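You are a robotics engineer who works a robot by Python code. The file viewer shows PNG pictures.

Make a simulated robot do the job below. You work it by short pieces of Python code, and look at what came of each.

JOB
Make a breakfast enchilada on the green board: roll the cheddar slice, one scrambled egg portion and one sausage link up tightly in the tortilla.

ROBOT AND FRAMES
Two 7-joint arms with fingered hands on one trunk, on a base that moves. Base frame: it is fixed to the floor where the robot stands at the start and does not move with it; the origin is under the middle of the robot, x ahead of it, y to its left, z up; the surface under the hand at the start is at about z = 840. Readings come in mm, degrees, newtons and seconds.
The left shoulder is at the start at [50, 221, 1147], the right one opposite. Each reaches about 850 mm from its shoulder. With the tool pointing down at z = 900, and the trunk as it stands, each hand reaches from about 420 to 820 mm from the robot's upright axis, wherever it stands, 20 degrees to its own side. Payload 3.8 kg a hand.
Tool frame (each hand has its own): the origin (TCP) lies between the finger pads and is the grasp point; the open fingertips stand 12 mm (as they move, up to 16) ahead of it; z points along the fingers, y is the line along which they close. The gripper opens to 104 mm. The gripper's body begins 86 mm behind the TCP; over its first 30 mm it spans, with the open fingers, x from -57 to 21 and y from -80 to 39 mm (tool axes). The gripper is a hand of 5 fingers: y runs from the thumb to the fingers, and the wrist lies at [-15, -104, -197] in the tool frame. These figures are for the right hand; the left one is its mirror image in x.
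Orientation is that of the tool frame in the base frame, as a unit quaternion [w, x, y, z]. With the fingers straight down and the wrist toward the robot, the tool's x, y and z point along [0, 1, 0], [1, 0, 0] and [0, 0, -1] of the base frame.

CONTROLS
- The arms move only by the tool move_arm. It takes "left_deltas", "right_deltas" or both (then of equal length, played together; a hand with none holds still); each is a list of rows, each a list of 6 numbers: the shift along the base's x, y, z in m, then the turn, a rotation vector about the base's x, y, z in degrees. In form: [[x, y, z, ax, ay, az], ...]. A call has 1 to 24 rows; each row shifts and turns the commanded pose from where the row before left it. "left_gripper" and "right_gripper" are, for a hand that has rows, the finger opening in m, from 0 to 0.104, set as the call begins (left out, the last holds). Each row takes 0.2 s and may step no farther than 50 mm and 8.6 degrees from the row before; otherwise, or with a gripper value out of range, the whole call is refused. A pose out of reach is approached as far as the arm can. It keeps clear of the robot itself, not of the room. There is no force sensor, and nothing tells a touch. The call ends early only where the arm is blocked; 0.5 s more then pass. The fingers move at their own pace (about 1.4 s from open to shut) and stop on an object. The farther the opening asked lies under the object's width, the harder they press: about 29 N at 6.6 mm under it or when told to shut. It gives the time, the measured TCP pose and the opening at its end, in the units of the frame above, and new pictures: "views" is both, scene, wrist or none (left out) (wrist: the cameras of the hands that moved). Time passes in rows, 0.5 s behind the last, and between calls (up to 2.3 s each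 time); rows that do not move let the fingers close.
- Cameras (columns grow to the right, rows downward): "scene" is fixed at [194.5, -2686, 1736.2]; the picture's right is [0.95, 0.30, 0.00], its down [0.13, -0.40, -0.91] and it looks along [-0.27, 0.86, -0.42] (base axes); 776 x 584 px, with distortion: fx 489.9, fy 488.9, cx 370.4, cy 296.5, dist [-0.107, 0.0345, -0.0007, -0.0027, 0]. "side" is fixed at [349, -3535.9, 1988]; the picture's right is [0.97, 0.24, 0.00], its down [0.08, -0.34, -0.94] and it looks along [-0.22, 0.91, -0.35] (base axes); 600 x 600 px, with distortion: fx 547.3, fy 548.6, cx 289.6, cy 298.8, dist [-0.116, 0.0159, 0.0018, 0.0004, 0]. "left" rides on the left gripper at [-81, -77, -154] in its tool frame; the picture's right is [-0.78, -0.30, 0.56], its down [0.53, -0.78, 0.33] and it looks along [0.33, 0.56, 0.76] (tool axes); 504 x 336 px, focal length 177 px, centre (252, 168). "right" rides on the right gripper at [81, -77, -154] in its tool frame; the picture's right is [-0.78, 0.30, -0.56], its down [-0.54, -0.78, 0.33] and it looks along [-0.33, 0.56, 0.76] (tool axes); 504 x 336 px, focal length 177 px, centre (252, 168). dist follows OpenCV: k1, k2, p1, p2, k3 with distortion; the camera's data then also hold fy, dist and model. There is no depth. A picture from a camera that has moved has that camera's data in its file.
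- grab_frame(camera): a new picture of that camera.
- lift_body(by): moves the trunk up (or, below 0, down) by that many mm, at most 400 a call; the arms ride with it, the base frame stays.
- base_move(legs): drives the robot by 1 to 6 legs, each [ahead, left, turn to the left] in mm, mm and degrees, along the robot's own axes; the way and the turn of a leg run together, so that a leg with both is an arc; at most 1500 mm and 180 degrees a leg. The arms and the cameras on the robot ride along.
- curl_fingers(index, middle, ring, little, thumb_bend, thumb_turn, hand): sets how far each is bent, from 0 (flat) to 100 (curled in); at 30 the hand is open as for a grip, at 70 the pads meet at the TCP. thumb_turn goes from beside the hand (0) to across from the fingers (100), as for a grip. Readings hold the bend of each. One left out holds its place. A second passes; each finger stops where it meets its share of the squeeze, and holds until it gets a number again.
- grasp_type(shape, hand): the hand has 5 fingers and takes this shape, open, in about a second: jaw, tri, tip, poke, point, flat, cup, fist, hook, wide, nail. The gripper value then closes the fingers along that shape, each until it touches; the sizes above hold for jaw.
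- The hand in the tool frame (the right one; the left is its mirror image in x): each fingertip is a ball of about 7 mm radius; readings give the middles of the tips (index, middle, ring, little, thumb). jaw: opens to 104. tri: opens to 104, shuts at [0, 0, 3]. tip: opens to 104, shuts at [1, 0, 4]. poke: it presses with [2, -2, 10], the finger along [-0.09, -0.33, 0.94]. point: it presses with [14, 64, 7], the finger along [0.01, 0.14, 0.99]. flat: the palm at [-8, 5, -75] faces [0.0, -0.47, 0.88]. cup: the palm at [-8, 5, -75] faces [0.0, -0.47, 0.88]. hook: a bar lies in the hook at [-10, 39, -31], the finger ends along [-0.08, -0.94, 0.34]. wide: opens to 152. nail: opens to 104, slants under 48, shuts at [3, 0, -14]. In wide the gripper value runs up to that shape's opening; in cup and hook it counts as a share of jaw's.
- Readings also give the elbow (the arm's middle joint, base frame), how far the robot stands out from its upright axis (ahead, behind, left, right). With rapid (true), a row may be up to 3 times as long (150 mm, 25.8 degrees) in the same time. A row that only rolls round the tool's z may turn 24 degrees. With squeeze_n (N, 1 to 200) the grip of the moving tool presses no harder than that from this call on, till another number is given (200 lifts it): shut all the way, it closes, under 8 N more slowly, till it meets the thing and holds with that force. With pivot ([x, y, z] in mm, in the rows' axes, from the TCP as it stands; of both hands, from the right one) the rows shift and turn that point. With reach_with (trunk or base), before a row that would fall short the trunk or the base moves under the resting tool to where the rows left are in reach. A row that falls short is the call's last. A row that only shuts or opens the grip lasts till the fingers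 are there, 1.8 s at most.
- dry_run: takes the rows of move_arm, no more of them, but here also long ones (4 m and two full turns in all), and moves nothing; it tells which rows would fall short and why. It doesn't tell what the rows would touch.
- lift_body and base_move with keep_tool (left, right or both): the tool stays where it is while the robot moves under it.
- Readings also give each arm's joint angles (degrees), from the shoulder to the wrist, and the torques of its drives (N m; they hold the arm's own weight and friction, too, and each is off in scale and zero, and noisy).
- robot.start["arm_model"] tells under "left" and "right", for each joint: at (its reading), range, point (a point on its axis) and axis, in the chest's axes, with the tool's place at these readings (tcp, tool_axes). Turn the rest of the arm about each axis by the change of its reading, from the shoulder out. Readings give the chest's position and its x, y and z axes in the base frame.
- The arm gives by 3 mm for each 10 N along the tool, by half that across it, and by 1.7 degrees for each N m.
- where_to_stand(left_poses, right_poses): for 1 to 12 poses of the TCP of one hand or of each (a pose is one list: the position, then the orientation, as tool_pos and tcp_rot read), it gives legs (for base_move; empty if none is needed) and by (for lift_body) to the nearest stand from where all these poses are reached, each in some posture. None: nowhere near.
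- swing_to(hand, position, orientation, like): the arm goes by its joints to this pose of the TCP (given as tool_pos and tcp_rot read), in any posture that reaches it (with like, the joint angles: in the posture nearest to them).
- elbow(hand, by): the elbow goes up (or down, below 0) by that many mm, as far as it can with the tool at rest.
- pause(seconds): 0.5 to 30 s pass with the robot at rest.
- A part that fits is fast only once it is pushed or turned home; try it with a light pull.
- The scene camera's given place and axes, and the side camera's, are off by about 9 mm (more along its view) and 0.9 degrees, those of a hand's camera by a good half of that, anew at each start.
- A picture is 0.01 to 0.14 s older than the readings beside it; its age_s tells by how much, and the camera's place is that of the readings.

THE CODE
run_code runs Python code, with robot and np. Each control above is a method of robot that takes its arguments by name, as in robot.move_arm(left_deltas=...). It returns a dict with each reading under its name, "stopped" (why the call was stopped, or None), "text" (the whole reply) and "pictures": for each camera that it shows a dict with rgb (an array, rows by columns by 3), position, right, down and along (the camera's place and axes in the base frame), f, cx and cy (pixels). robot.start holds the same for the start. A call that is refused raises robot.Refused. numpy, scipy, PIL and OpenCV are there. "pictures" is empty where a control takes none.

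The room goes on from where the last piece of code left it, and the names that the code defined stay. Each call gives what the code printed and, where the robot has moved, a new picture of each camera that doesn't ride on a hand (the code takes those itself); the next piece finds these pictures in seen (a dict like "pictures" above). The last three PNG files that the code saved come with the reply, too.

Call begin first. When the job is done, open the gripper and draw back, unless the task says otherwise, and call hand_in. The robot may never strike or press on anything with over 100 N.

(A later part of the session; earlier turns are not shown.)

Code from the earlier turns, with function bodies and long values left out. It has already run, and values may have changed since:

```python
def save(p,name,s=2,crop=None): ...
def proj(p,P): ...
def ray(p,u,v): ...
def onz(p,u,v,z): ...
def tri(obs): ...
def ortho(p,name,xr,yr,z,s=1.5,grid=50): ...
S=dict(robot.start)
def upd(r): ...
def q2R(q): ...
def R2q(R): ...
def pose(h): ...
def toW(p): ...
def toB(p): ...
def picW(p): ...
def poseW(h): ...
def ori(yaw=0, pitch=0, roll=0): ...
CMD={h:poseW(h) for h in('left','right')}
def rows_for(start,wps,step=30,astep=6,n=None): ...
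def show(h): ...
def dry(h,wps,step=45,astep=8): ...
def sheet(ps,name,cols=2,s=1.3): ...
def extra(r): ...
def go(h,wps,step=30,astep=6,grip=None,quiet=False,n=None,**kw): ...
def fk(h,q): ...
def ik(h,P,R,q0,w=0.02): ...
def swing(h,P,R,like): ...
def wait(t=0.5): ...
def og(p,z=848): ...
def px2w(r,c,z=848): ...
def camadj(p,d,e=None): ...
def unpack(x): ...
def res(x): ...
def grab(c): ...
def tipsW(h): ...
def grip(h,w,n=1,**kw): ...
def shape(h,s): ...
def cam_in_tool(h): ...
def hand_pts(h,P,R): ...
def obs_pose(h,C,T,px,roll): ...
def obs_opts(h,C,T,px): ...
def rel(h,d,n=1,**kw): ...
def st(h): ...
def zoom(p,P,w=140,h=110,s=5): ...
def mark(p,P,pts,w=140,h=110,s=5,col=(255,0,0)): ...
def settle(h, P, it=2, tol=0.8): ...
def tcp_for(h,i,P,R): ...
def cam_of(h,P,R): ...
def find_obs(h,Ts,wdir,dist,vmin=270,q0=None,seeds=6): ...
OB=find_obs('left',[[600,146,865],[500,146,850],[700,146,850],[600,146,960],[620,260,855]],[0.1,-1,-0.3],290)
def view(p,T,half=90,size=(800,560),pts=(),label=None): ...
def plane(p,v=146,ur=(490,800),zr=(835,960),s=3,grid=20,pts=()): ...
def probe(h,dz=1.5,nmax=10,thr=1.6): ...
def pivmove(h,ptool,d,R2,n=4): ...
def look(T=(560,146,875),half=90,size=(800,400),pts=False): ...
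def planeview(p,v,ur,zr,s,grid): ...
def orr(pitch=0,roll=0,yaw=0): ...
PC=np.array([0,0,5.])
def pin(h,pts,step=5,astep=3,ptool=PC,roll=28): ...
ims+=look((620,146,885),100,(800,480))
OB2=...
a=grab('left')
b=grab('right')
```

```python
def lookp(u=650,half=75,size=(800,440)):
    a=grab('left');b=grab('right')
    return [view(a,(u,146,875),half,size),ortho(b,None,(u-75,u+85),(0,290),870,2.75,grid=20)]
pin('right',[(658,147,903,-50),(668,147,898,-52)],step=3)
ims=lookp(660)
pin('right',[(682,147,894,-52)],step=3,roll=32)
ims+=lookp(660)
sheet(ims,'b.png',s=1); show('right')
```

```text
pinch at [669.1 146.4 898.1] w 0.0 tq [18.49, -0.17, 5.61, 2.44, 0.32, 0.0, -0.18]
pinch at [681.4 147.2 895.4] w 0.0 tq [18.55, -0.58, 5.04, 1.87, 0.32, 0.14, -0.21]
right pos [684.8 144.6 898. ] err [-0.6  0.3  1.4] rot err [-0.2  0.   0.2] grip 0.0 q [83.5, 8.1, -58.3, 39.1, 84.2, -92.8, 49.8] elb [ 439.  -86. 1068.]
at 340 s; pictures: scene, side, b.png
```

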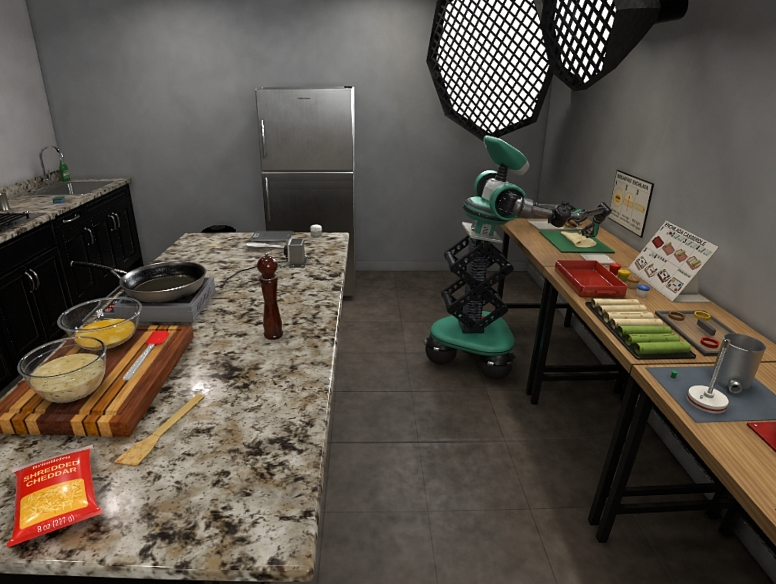

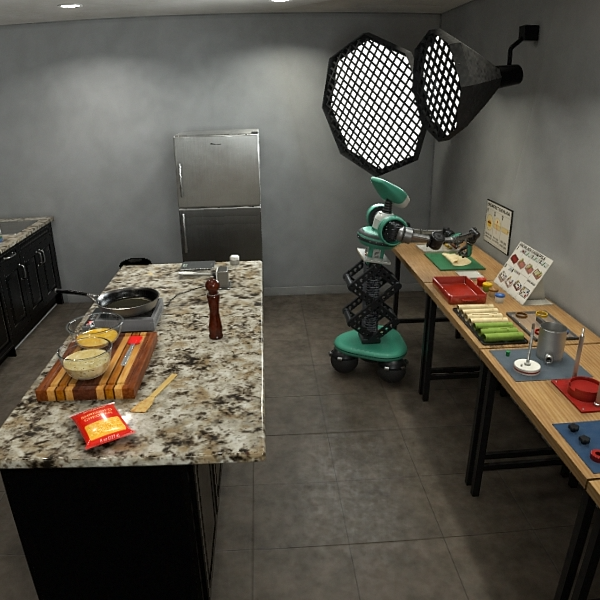

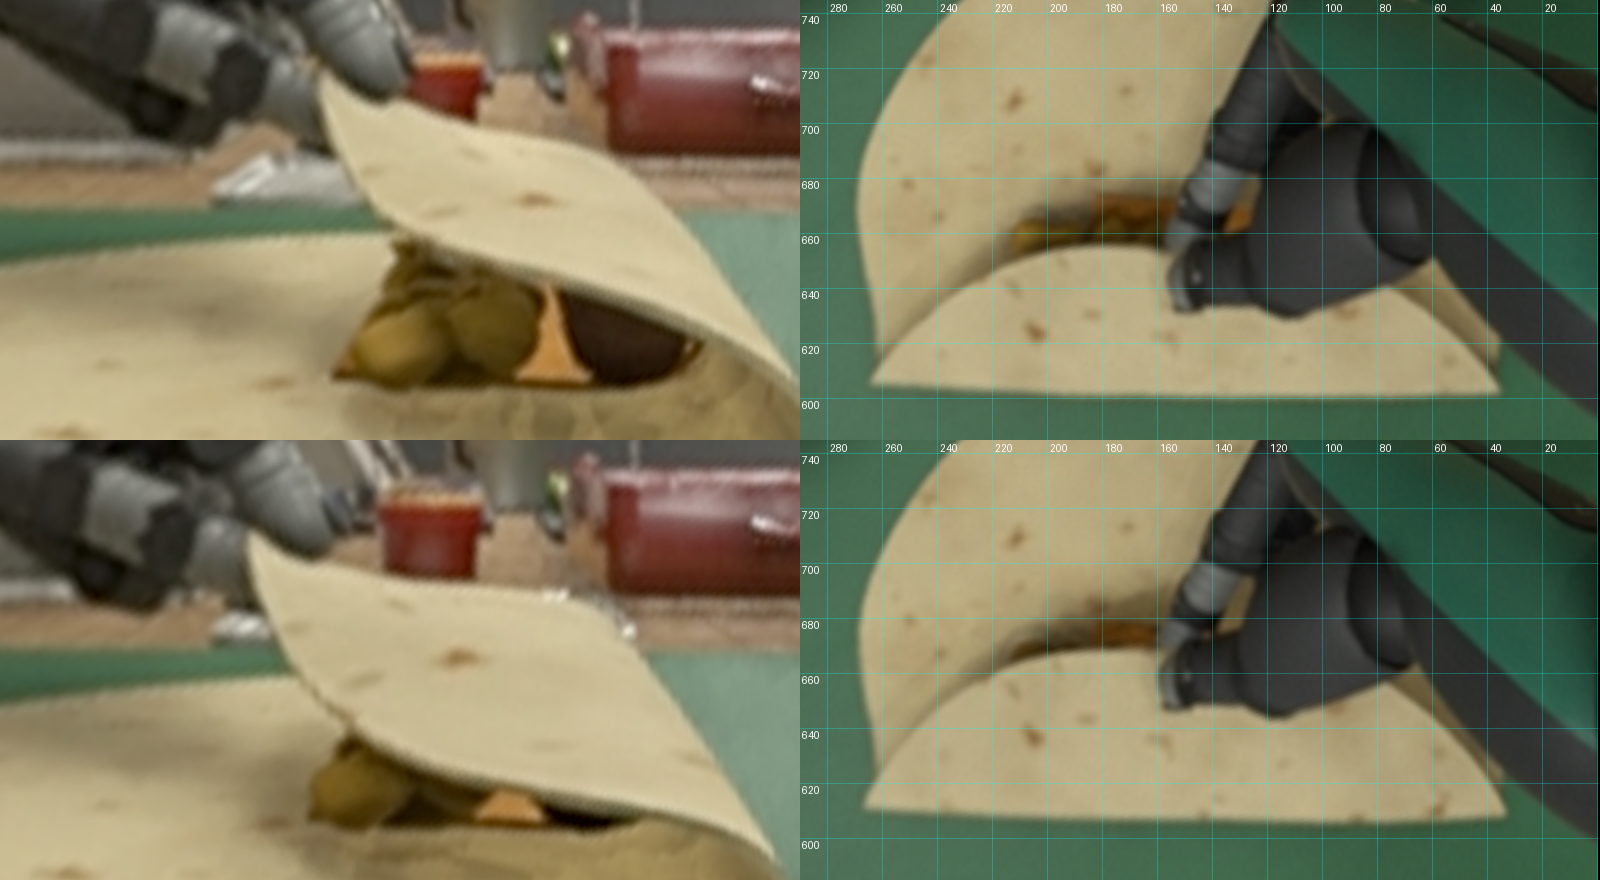

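```python
pin('right',[(686,147,884,-54),(687,147,876,-55)],step=3,roll=32)
ims=lookp(665)
grip('right',14,squeeze_n=20); wait()
ims+=lookp(665)
sheet(ims,'b.png',s=1); show('right')
```

```text
pinch at [688.3 148.2 875.5] w 0.0 tq [18.34, 0.02, 3.25, 2.51, 0.35, 0.03, -0.14]
right pos [691.9 145.2 877.7] err [ 1.4  0.9 -0.7] rot err [ 0.  -0.3  0.1] grip 14.7 q [86.5, 0.0, -58.4, 20.8, 84.0, -92.8, 41.4] elb [ 441.  -48. 1081.]
at 344 s; pictures: scene, side, b.png
```

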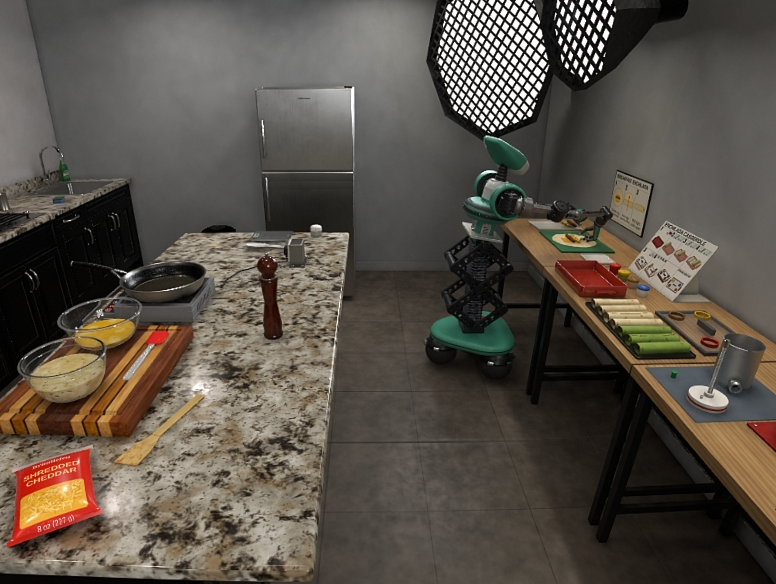

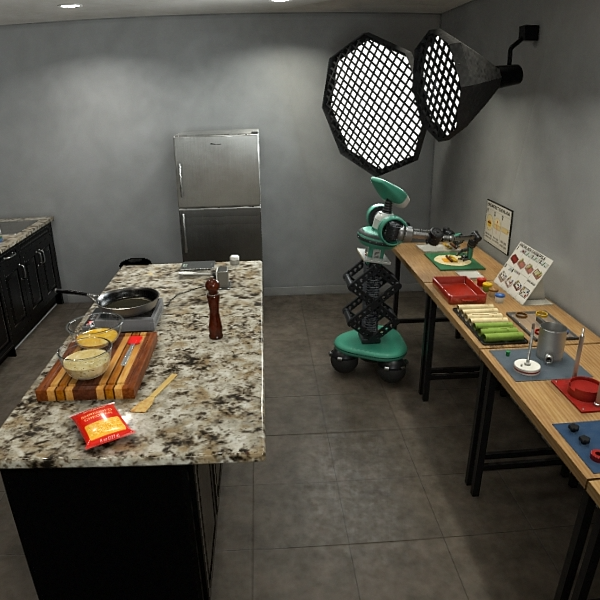

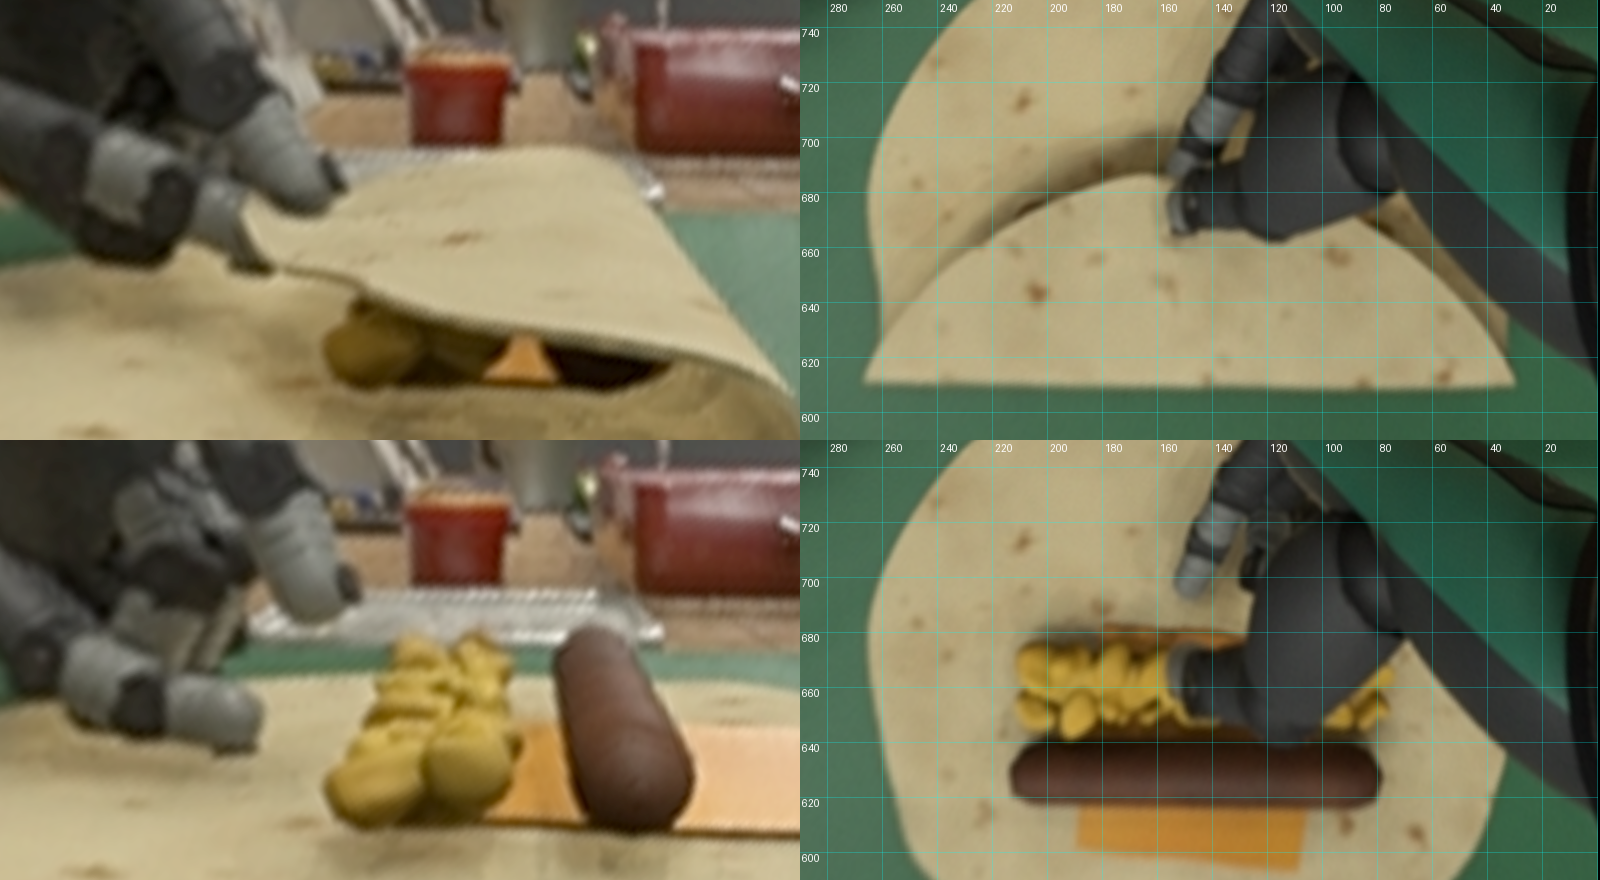

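```python
rel('right',[-10,0,35],n=3)
go('right',([600,10,930],orr(0,20,15)),step=25,astep=6); wait()
a=grab('left');b=grab('right')
ortho(b,'a.png',(480,830),(-60,350),853,2.4,grid=20)
sheet([view(b,(600,146,860),140,(900,560)),view(a,(620,146,870),120,(900,560))],'b.png',s=1)
```

```text
right pos [600.7  13.3 931.7] err [0.7 3.3 1.7] rot err [ 0.1 -0.1 -0. ] grip 14.7 q [61.3, 61.7, -50.6, 118.6, 69.4, -61.5, 42.7] elb [ 290. -321. 1048.]
at 348 s; pictures: scene, side, a.png, b.png
```

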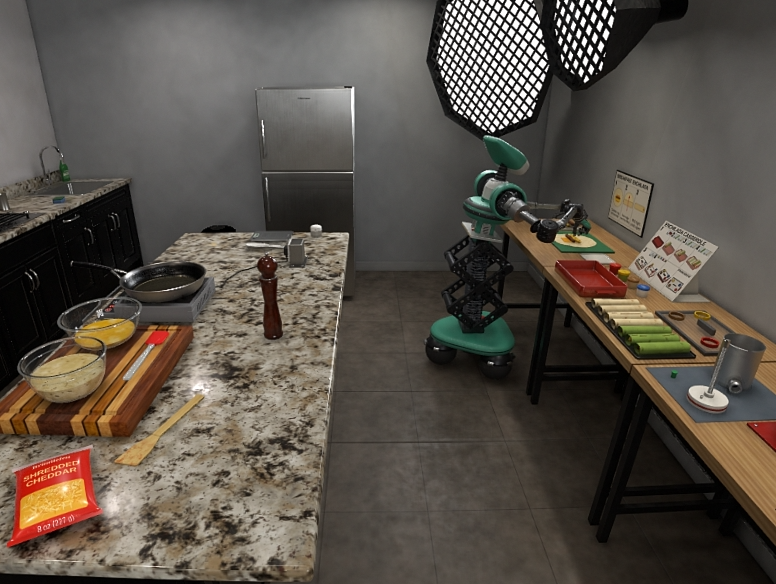

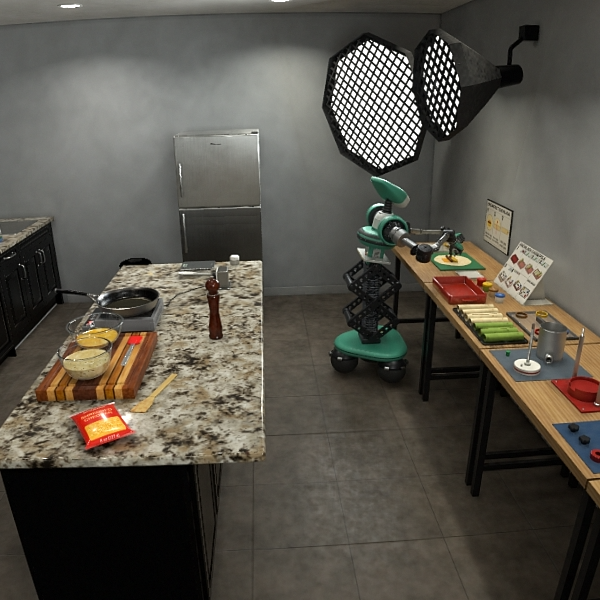

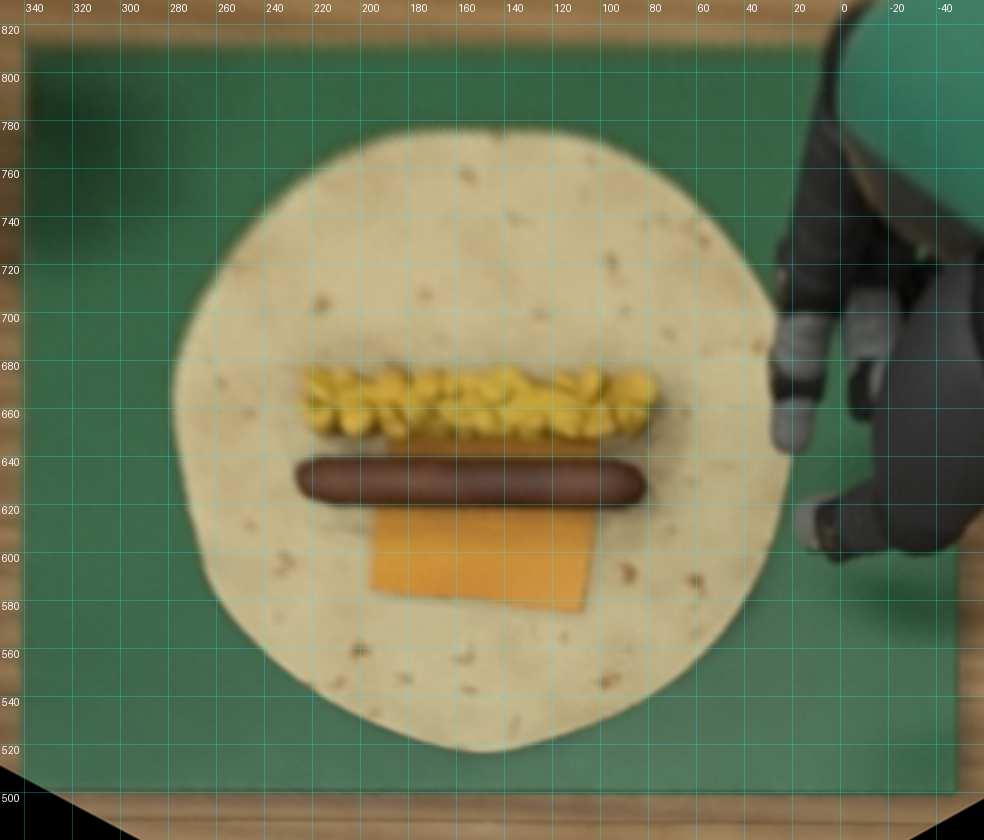

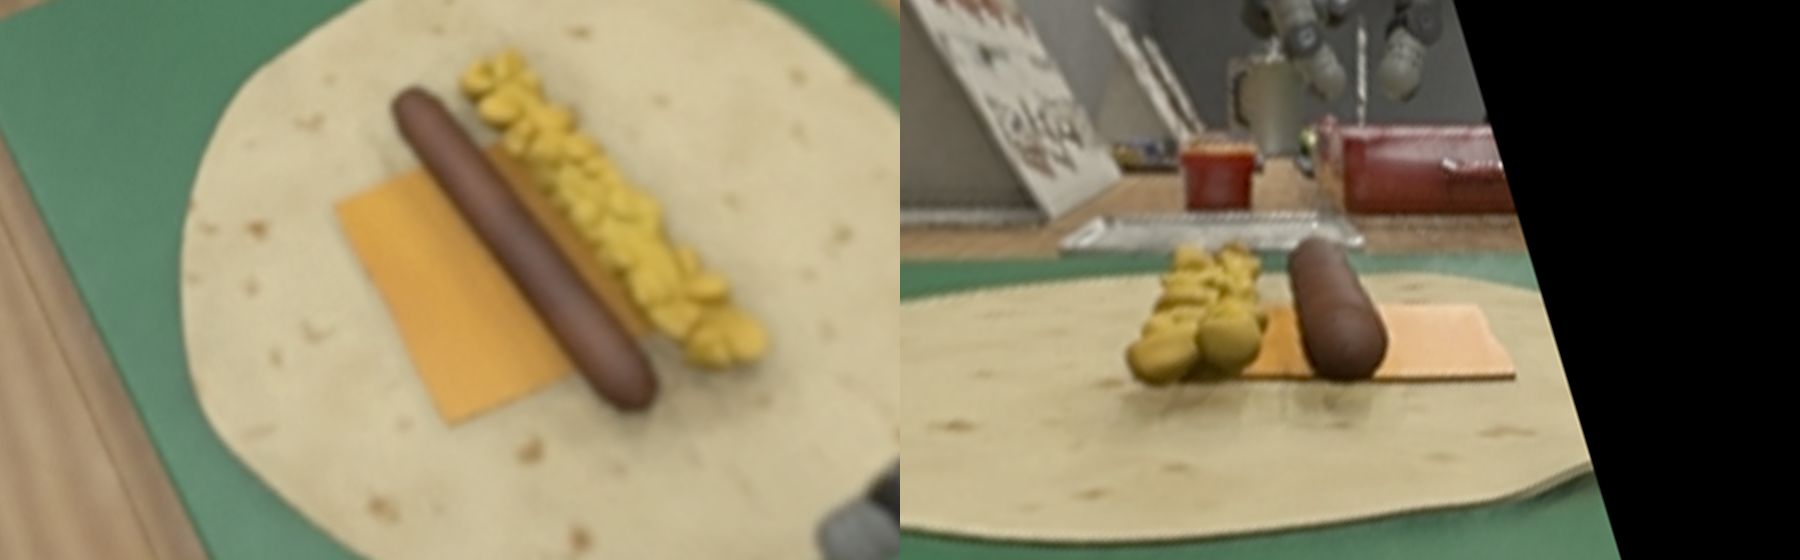

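```python
def with_base(du,fn):
    c0=list(S['chest position']); S['chest position']=list(np.array(c0)+toB([du,0,0]))
    try: fn()
    finally: S['chest position']=c0
def chk():
    for h,seq in[('right',[([600,118,927],-10,30),([670,118,900],-45,32),([702,118,875],-48,32),([600,105,900],25,20),([660,105,880],-50,20)]),
                 ('left',[([650,152,868],8,0),([560,152,895],0,0),([585,152,905],-40,0),([600,152,895],-60,0),([600,152,895],-70,0)])]:
        q=np.array([70,25,-62,100,40,-90,60.])
        for P,p,r in seq:
            q,e=ik(h,np.array(P,float),orr(p,r),q); print(h,P,p,np.round(q),round(e,1),np.round(fk(h,q)[2][3]))
print('base+50'); with_base(50,chk)
def dry2(PL,RL,PR,RR):
    rl,_=rows_for(CMD['left'],[(PL,RL)],n=1); rr,_=rows_for(CMD['right'],[(PR,RR)],n=1)
    print(robot.dry_run(left_deltas=rl,right_deltas=rr)['text'][:420])
```

```text
base+50
right [600, 118, 927] -10 [ 52.  43. -45. 127.  52. -80.  76.] 0.0 [ 374. -257.  979.]
right [670, 118, 900] -45 [ 65.  23. -44.  80.  73. -97.  63.] 0.0 [ 443. -169.  991.]
right [702, 118, 875] -48 [ 68.  18. -45.  64.  73. -95.  56.] 0.0 [ 458. -140. 1002.]
right [600, 105, 900] 25 [ 34.  48. -53. 140.  -2. -67.  78.] 0.0 [ 309. -274.  945.]
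right [660, 105, 880] -50 [  62.   11.  -33.   71.   56. -113.   51.] 0.0 [ 449. -113.  974.]
left [650, 152, 868] 8 [ 65.  27. -71. 115.  19. -92.  73.] 0.0 [433. 479. 985.]
left [560, 152, 895] 0 [  64.   27.  -68.  128.   28. -108.   77.] 0.0 [432. 476. 982.]
left [585, 152, 905] -40 [  70.   15.  -56.   92.   63. -115.   63.] 0.0 [ 463.  424. 1005.]
left [600, 152, 895] -60 [  78.    9.  -64.   65.   80. -115.   54.] 0.0 [ 481.  391. 1039.]
left [600, 152, 895] -70 [  84.    5.  -74.   50.   93. -115.   48.] 0.0 [ 488.  367. 1063.]
at 348 s; pictures: none, as the robot has not moved
```

```python
rel('left',[0,0,60],n=3)
go('left',([600,330,990],ori()),step=35,astep=7); shape('left','tri'); grip('left',72,squeeze_n=20)
grip('right',3)
Rr=orr(-48,32)
go('right',(np.array([648,113,952])-Rr.apply(PC),Rr),step=30,astep=7)
Rl=orr(8,0)
for v in(175,165,155):
    print(v); dry('left',[([602,200,985],Rl),([602,v,985],Rl),([602,v,948],Rl)])
```

```text
left pos [600.8 326.7 989.1] err [ 0.8 -3.3 -0.9] rot err [ 0.3  0.  -0.5] grip 0.4 q [83.3, 59.1, -62.4, 122.9, 58.7, -87.0, 57.7] elb [ 322.  605. 1097.]
right pos [650.7 113.4 955.2] err [-0.5  3.1  0.4] rot err [-0.   0.2 -0.4] grip 2.1 q [80.9, 22.4, -55.2, 66.2, 86.4, -96.5, 61.7] elb [ 425. -161. 1058.]
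175
every row is in reach
left fingertips at the last pose, as now bent (base frame): [[566.0, 350.0, 951.0], [561.0, 367.0, 951.0], [501.0, 365.0, 1002.0], [496.0, 375.0, 1009.0], [481.0, 333.0, 940.0]]
165
every row is in reach
left fingertips at the last pose, as now bent (base frame): [[569.0, 340.0, 951.0], [564.0, 357.0, 951.0], [504.0, 356.0, 1002.0], [499.0, 366.0, 1009.0], [484.0, 324.0, 940.0]]
155
every row is in reach
left fingertips at the last pose, as now bent (base frame): [[572.0, 331.0, 951.0], [567.0, 348.0, 951.0], [507.0, 346.0, 1002.0], [502.0, 356.0, 1009.0], [487.0, 314.0, 940.0]]
at 358 s; pictures: scene, side
```

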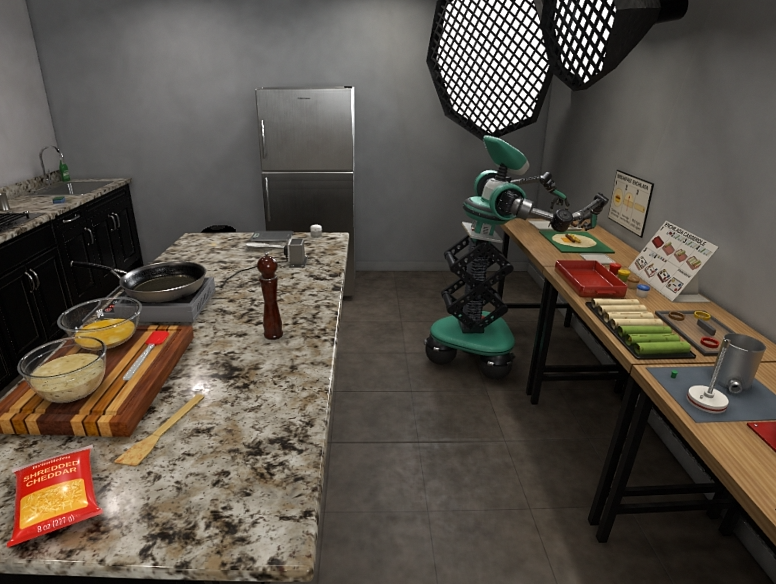

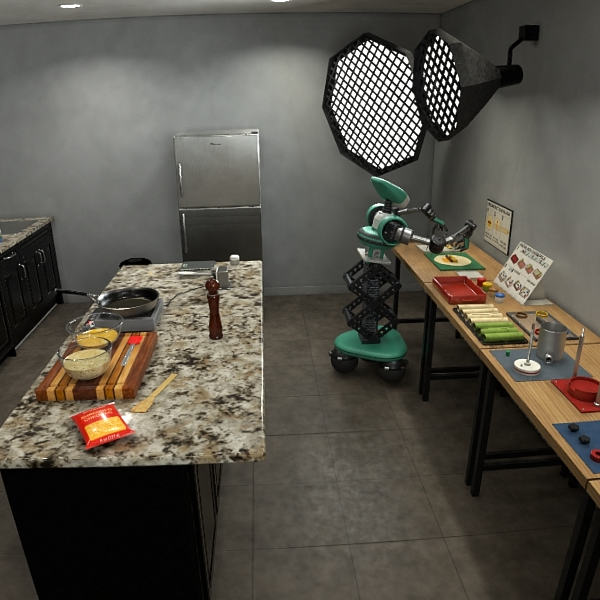

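```python
go('left',[([602,210,985],Rl),([602,175,965],Rl)],step=20)
go('left',[([602,168,948],Rl)],step=6)
a=grab('left');b=grab('right')
print(tipsW('left'),tipsW('right'))
sheet([zoom(a,[630,140,955],200,170,4),zoom(b,[630,140,955],200,170,4)],'b.png',s=1)
sheet([a,b],'a.png',s=1.6)
```

```text
left pos [599.6 175.9 965.8] err [-2.4  0.9  0.8] rot err [-0.   0.1 -0.4] grip 71.1 q [84.8, 33.1, -73.2, 119.4, 39.0, -95.0, 75.9] elb [ 406.  506. 1074.]
left pos [600.3 166.1 948.4] err [-1.7 -1.9  0.4] rot err [ 0.   0.3 -0.4] grip 71.1 q [84.2, 32.1, -75.7, 118.6, 37.2, -93.7, 77.5] elb [ 408.  500. 1071.]
[[ 643.09063588  156.92298158  950.55699271]
 [ 643.53557551  175.32059391  949.59268487]
 [ 586.13895639  191.27283762 1002.36127433]
 [ 584.43757148  201.38349782 1008.68186288]
 [ 557.20783593  166.34905743  939.83907467]] [[654.8911955  115.23521748 947.07470597]
 [675.76165976  80.44565357 982.51098632]
 [672.79968579  62.2059399  983.21777854]
 [671.67304053  48.41162457 983.92314025]
 [643.20982938 113.7796743  961.3241649 ]]
at 362 s; pictures: scene, side, b.png, a.png
```

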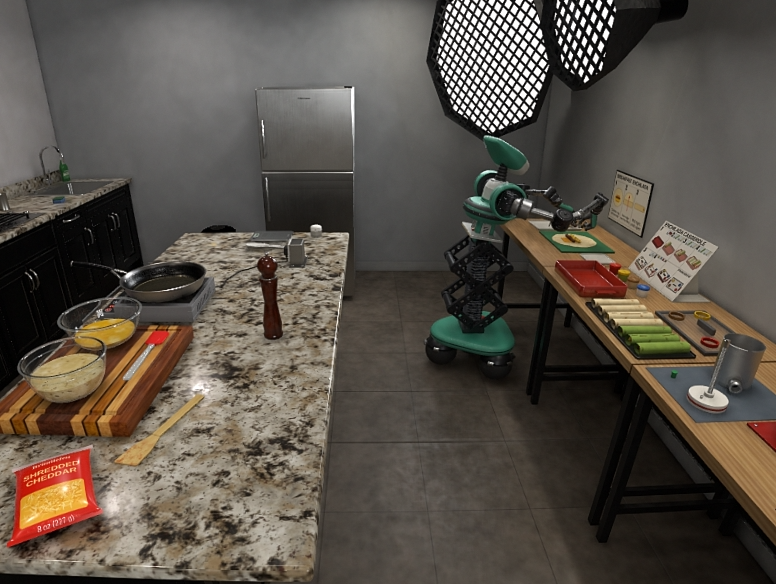

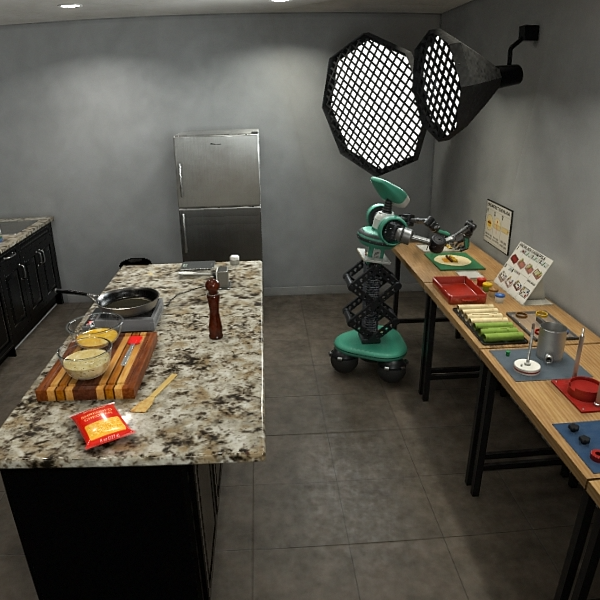

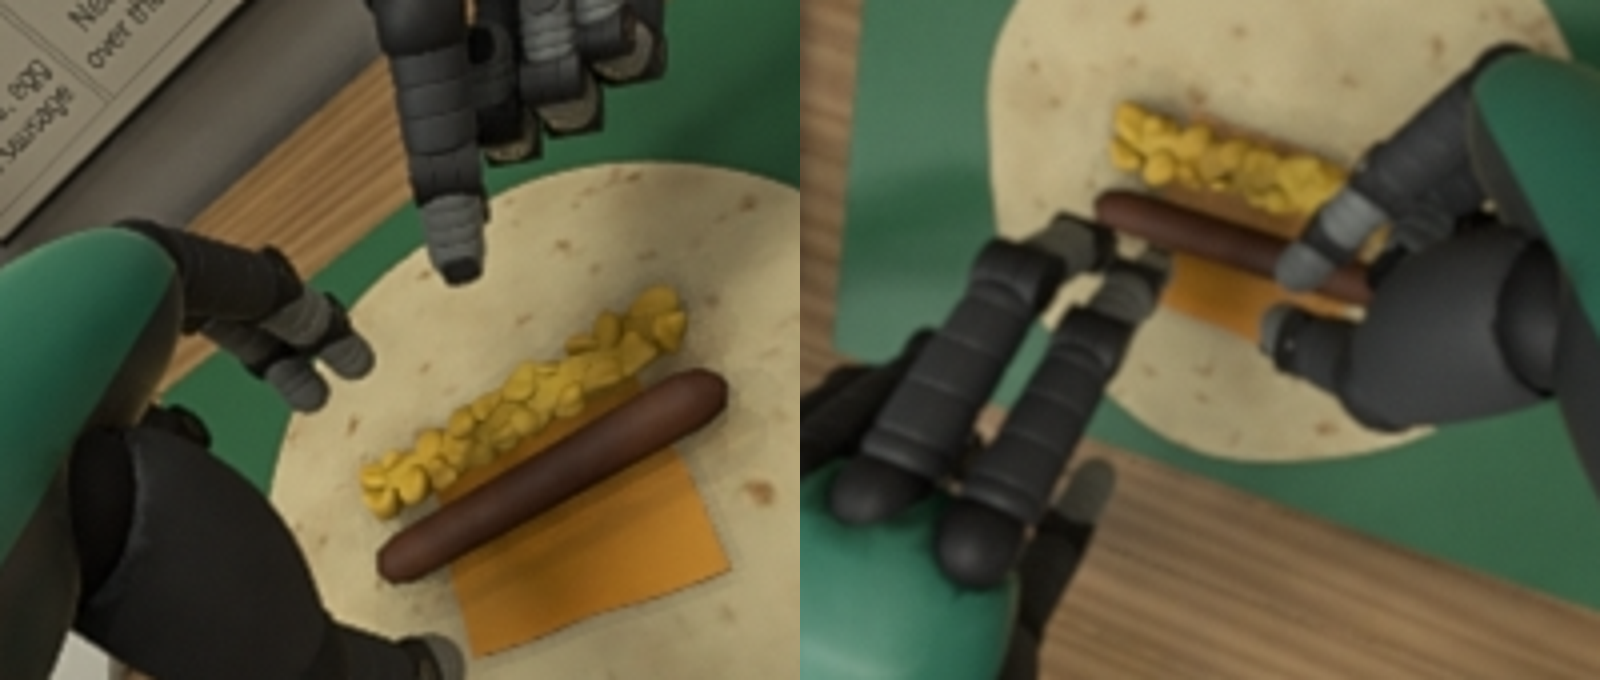

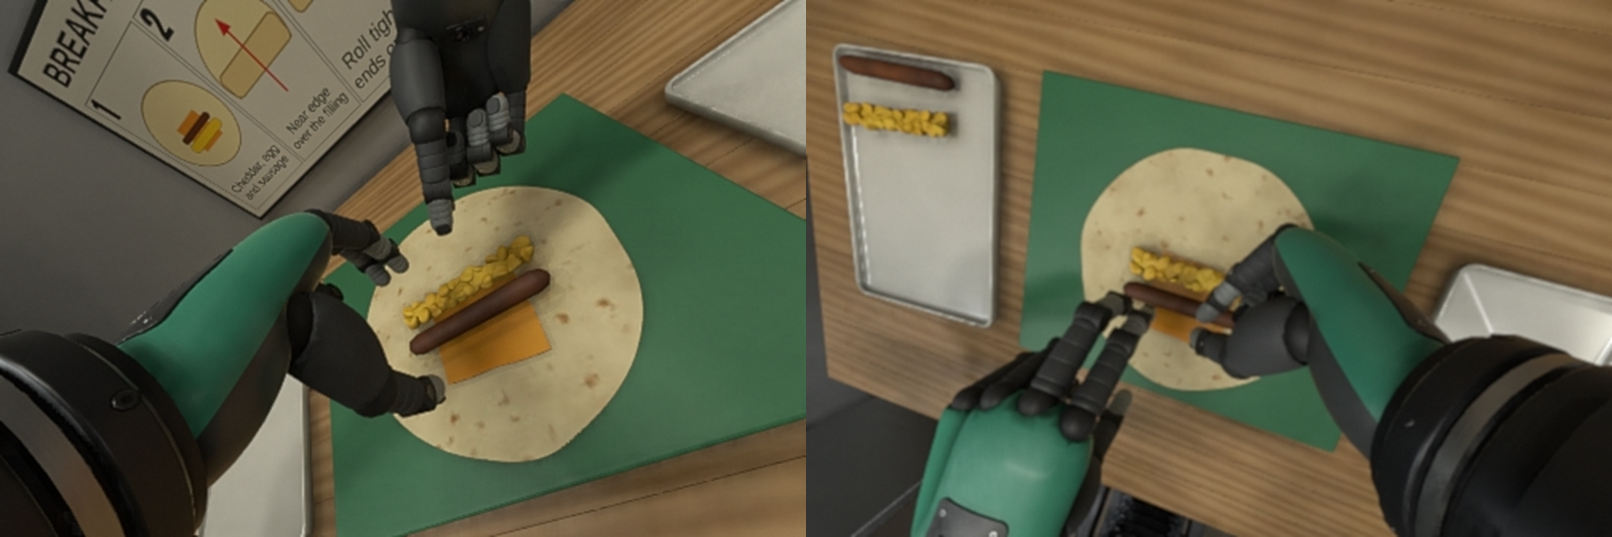

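```python
go('left',[([602,150,948],Rl)],step=4)
print(tipsW('left')[[0,4]],tipsW('right')[[0,4]])
a=grab('left');b=grab('right')
sheet([zoom(a,[630,140,955],200,170,4),zoom(b,[630,140,955],200,170,4)],'b.png',s=1)
go('left',[([602,230,985],Rl)],step=20)
shape('left','fist')
go('left',[(np.array([680,320,950.]),OB[1])],step=30,astep=7)
go('left',[(np.array([675,320,892.]),OB[1])],step=15)
go('right',([500,80,900],orr(25,5,0)),step=30,astep=7); wait()
a=grab('left');b=grab('right')
sheet([view(a,[530,130,855],45,size=(800,400)),view(b,[525,135,855],70,size=(800,400))],'a.png',s=1)
```

```text
left pos [600.6 149.5 948.8] err [-1.4 -0.5  0.8] rot err [-0.   0.1 -0.4] grip 71.1 q [84.5, 28.5, -76.0, 116.4, 36.5, -94.8, 78.2] elb [ 417.  484. 1069.]
[[643.38016575 140.38665199 951.08009585]
 [557.52784598 149.81043908 940.11873522]] [[654.95693409 115.11000391 947.07470597]
 [643.27556798 113.65446073 961.3241649 ]]
left pos [602.7 229.9 985.3] err [ 0.7 -0.1  0.3] rot err [ 0.1  0.4 -0.3] grip 71.1 q [85.7, 43.6, -69.6, 124.0, 44.4, -92.0, 71.3] elb [ 380.  552. 1086.]
left pos [680.4 323.4 951.2] err [0.4 3.4 1.2] rot err [ 0.1 -0.2 -0. ] grip 0.0 q [60.5, 61.4, -53.4, 90.9, 139.0, -44.2, -80.3] elb [ 287.  613. 1040.]
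left pos [674.6 320.5 893.3] err [-0.4  0.5  1.3] rot err [ 0.1 -0.2 -0. ] grip 0.0 q [53.9, 59.1, -53.2, 88.1, 141.4, -42.8, -89.0] elb [ 284.  609. 1020.]
right pos [517.8  85.5 907. ] err [17.8  5.5  7. ] rot err [ 3.4  8.1 -1.1] grip 2.1 q [67.9, 50.3, -78.7, 143.8, 13.8, -89.8, 90.2] elb [ 334. -277. 1027.]
right pos [517.8  85.5 907. ] err [17.8  5.5  7. ] rot err [ 3.4  8.1 -1.1] grip 2.1 q [67.9, 50.3, -78.7, 143.8, 13.8, -89.8, 90.2] elb [ 334. -277. 1027.]
Traceback (most recent call last):
  File "code72", line 10, in <module>
    go('right',([500,80,900],orr(25,5,0)),step=30,astep=7); wait()
    ~~^^^^^^^^^^^^^^^^^^^^^^^^^^^^^^^^^^^^^^^^^^^^^^^^^^^^
  File "code7", line 19, in go
    show(h); raise RuntimeError('off target')
             ^^^^^^^^^^^^^^^^^^^^^^^^^^^^^^^^
RuntimeError: off target
at 373 s; pictures: scene, side, b.png
```

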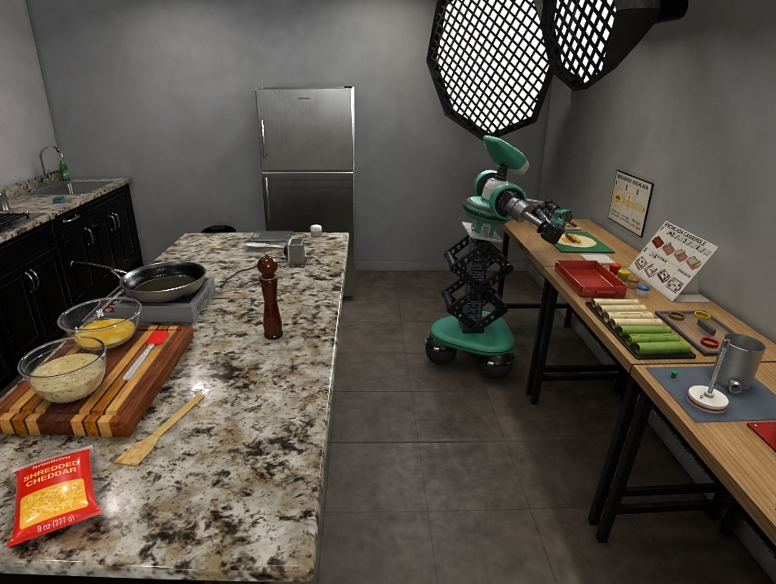

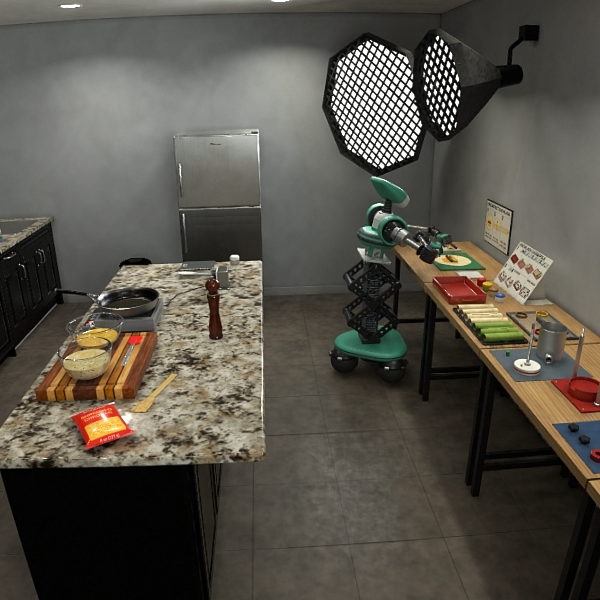

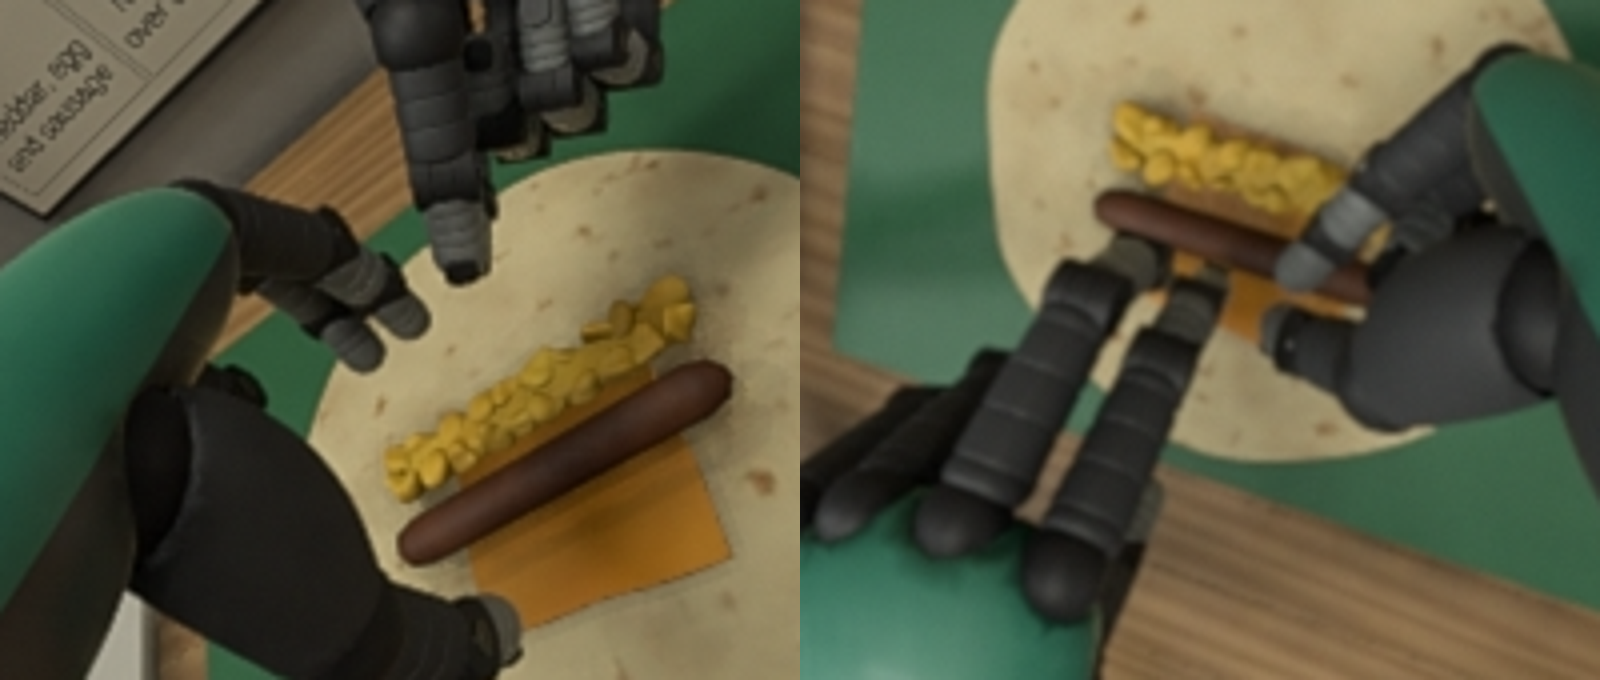

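```python
p0=poseW('right'); c0=CMD['right']
r=upd(robot.move_arm(right_deltas=[list(toB([20,0,5])/1000)+[0,0,0]]*3)); print(extra(r))
p1=poseW('right'); print(p1[0]-p0[0],p1[0]-c0[0],(p1[1]*c0[1].inv()).as_rotvec(degrees=True))
CMD['right']=p1
rel('left',[0,0,25],n=2)
r=upd(robot.base_move(legs=[[-60,0,0]],keep_tool='both')); print(extra(r),toW(S['chest position']),S['robot x, y, heading'])
wait()
for h in CMD: show(h); CMD[h]=poseW(h)
go('left',[(np.array([675,320,892.]),OB[1])],step=15)
go('right',([510,70,895],orr(25,5,0)),step=30,astep=7); wait()
a=grab('left');b=grab('right')
sheet([view(a,[530,130,855],45,size=(800,400)),view(b,[525,135,855],70,size=(800,400))],'a.png',s=1)
sheet([ortho(q,None,(490,700),(40,250),851.3,3.8,grid=20) for q in (a,b)],'b.png',s=1)
```

```text
[]
[61.91058817 -0.6395878  11.8       ] [79.75492347  4.83324062 18.8       ] [ 3.26763916  8.3094409  -1.19048868]
[] [  55.02401167  147.4057602  1137.6       ] [-8.0, 153.3, 17.4]
left pos [677.2 319.8 918.2] err [ 2.2 -0.2  1.2] rot err [ 0.2 -0.1 -0. ] grip 0.0 q [64.2, 48.7, -54.9, 71.8, 137.2, -50.2, -86.3] elb [ 274.  575. 1027.]
right pos [580.8  85.1 919.2] err [1.  0.3 0.4] rot err [-0.  -0.   0.1] grip 2.1 q [73.1, 44.3, -73.3, 121.5, 22.9, -76.7, 80.0] elb [ 304. -258. 1040.]
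left pos [675.  320.8 889. ] err [ 0.   0.8 -3. ] rot err [ 0.1 -0.1 -0. ] grip 0.0 q [60.9, 47.4, -53.6, 70.0, 137.6, -50.4, -89.9] elb [ 274.  567. 1012.]
right pos [510.4  70.4 892.5] err [ 0.4  0.4 -2.5] rot err [ 0.2  0.2 -0. ] grip 2.1 q [65.8, 52.2, -80.8, 137.1, 2.3, -80.7, 87.4] elb [ 265. -286. 1020.]
at 380 s; pictures: scene, side, a.png, b.png
```

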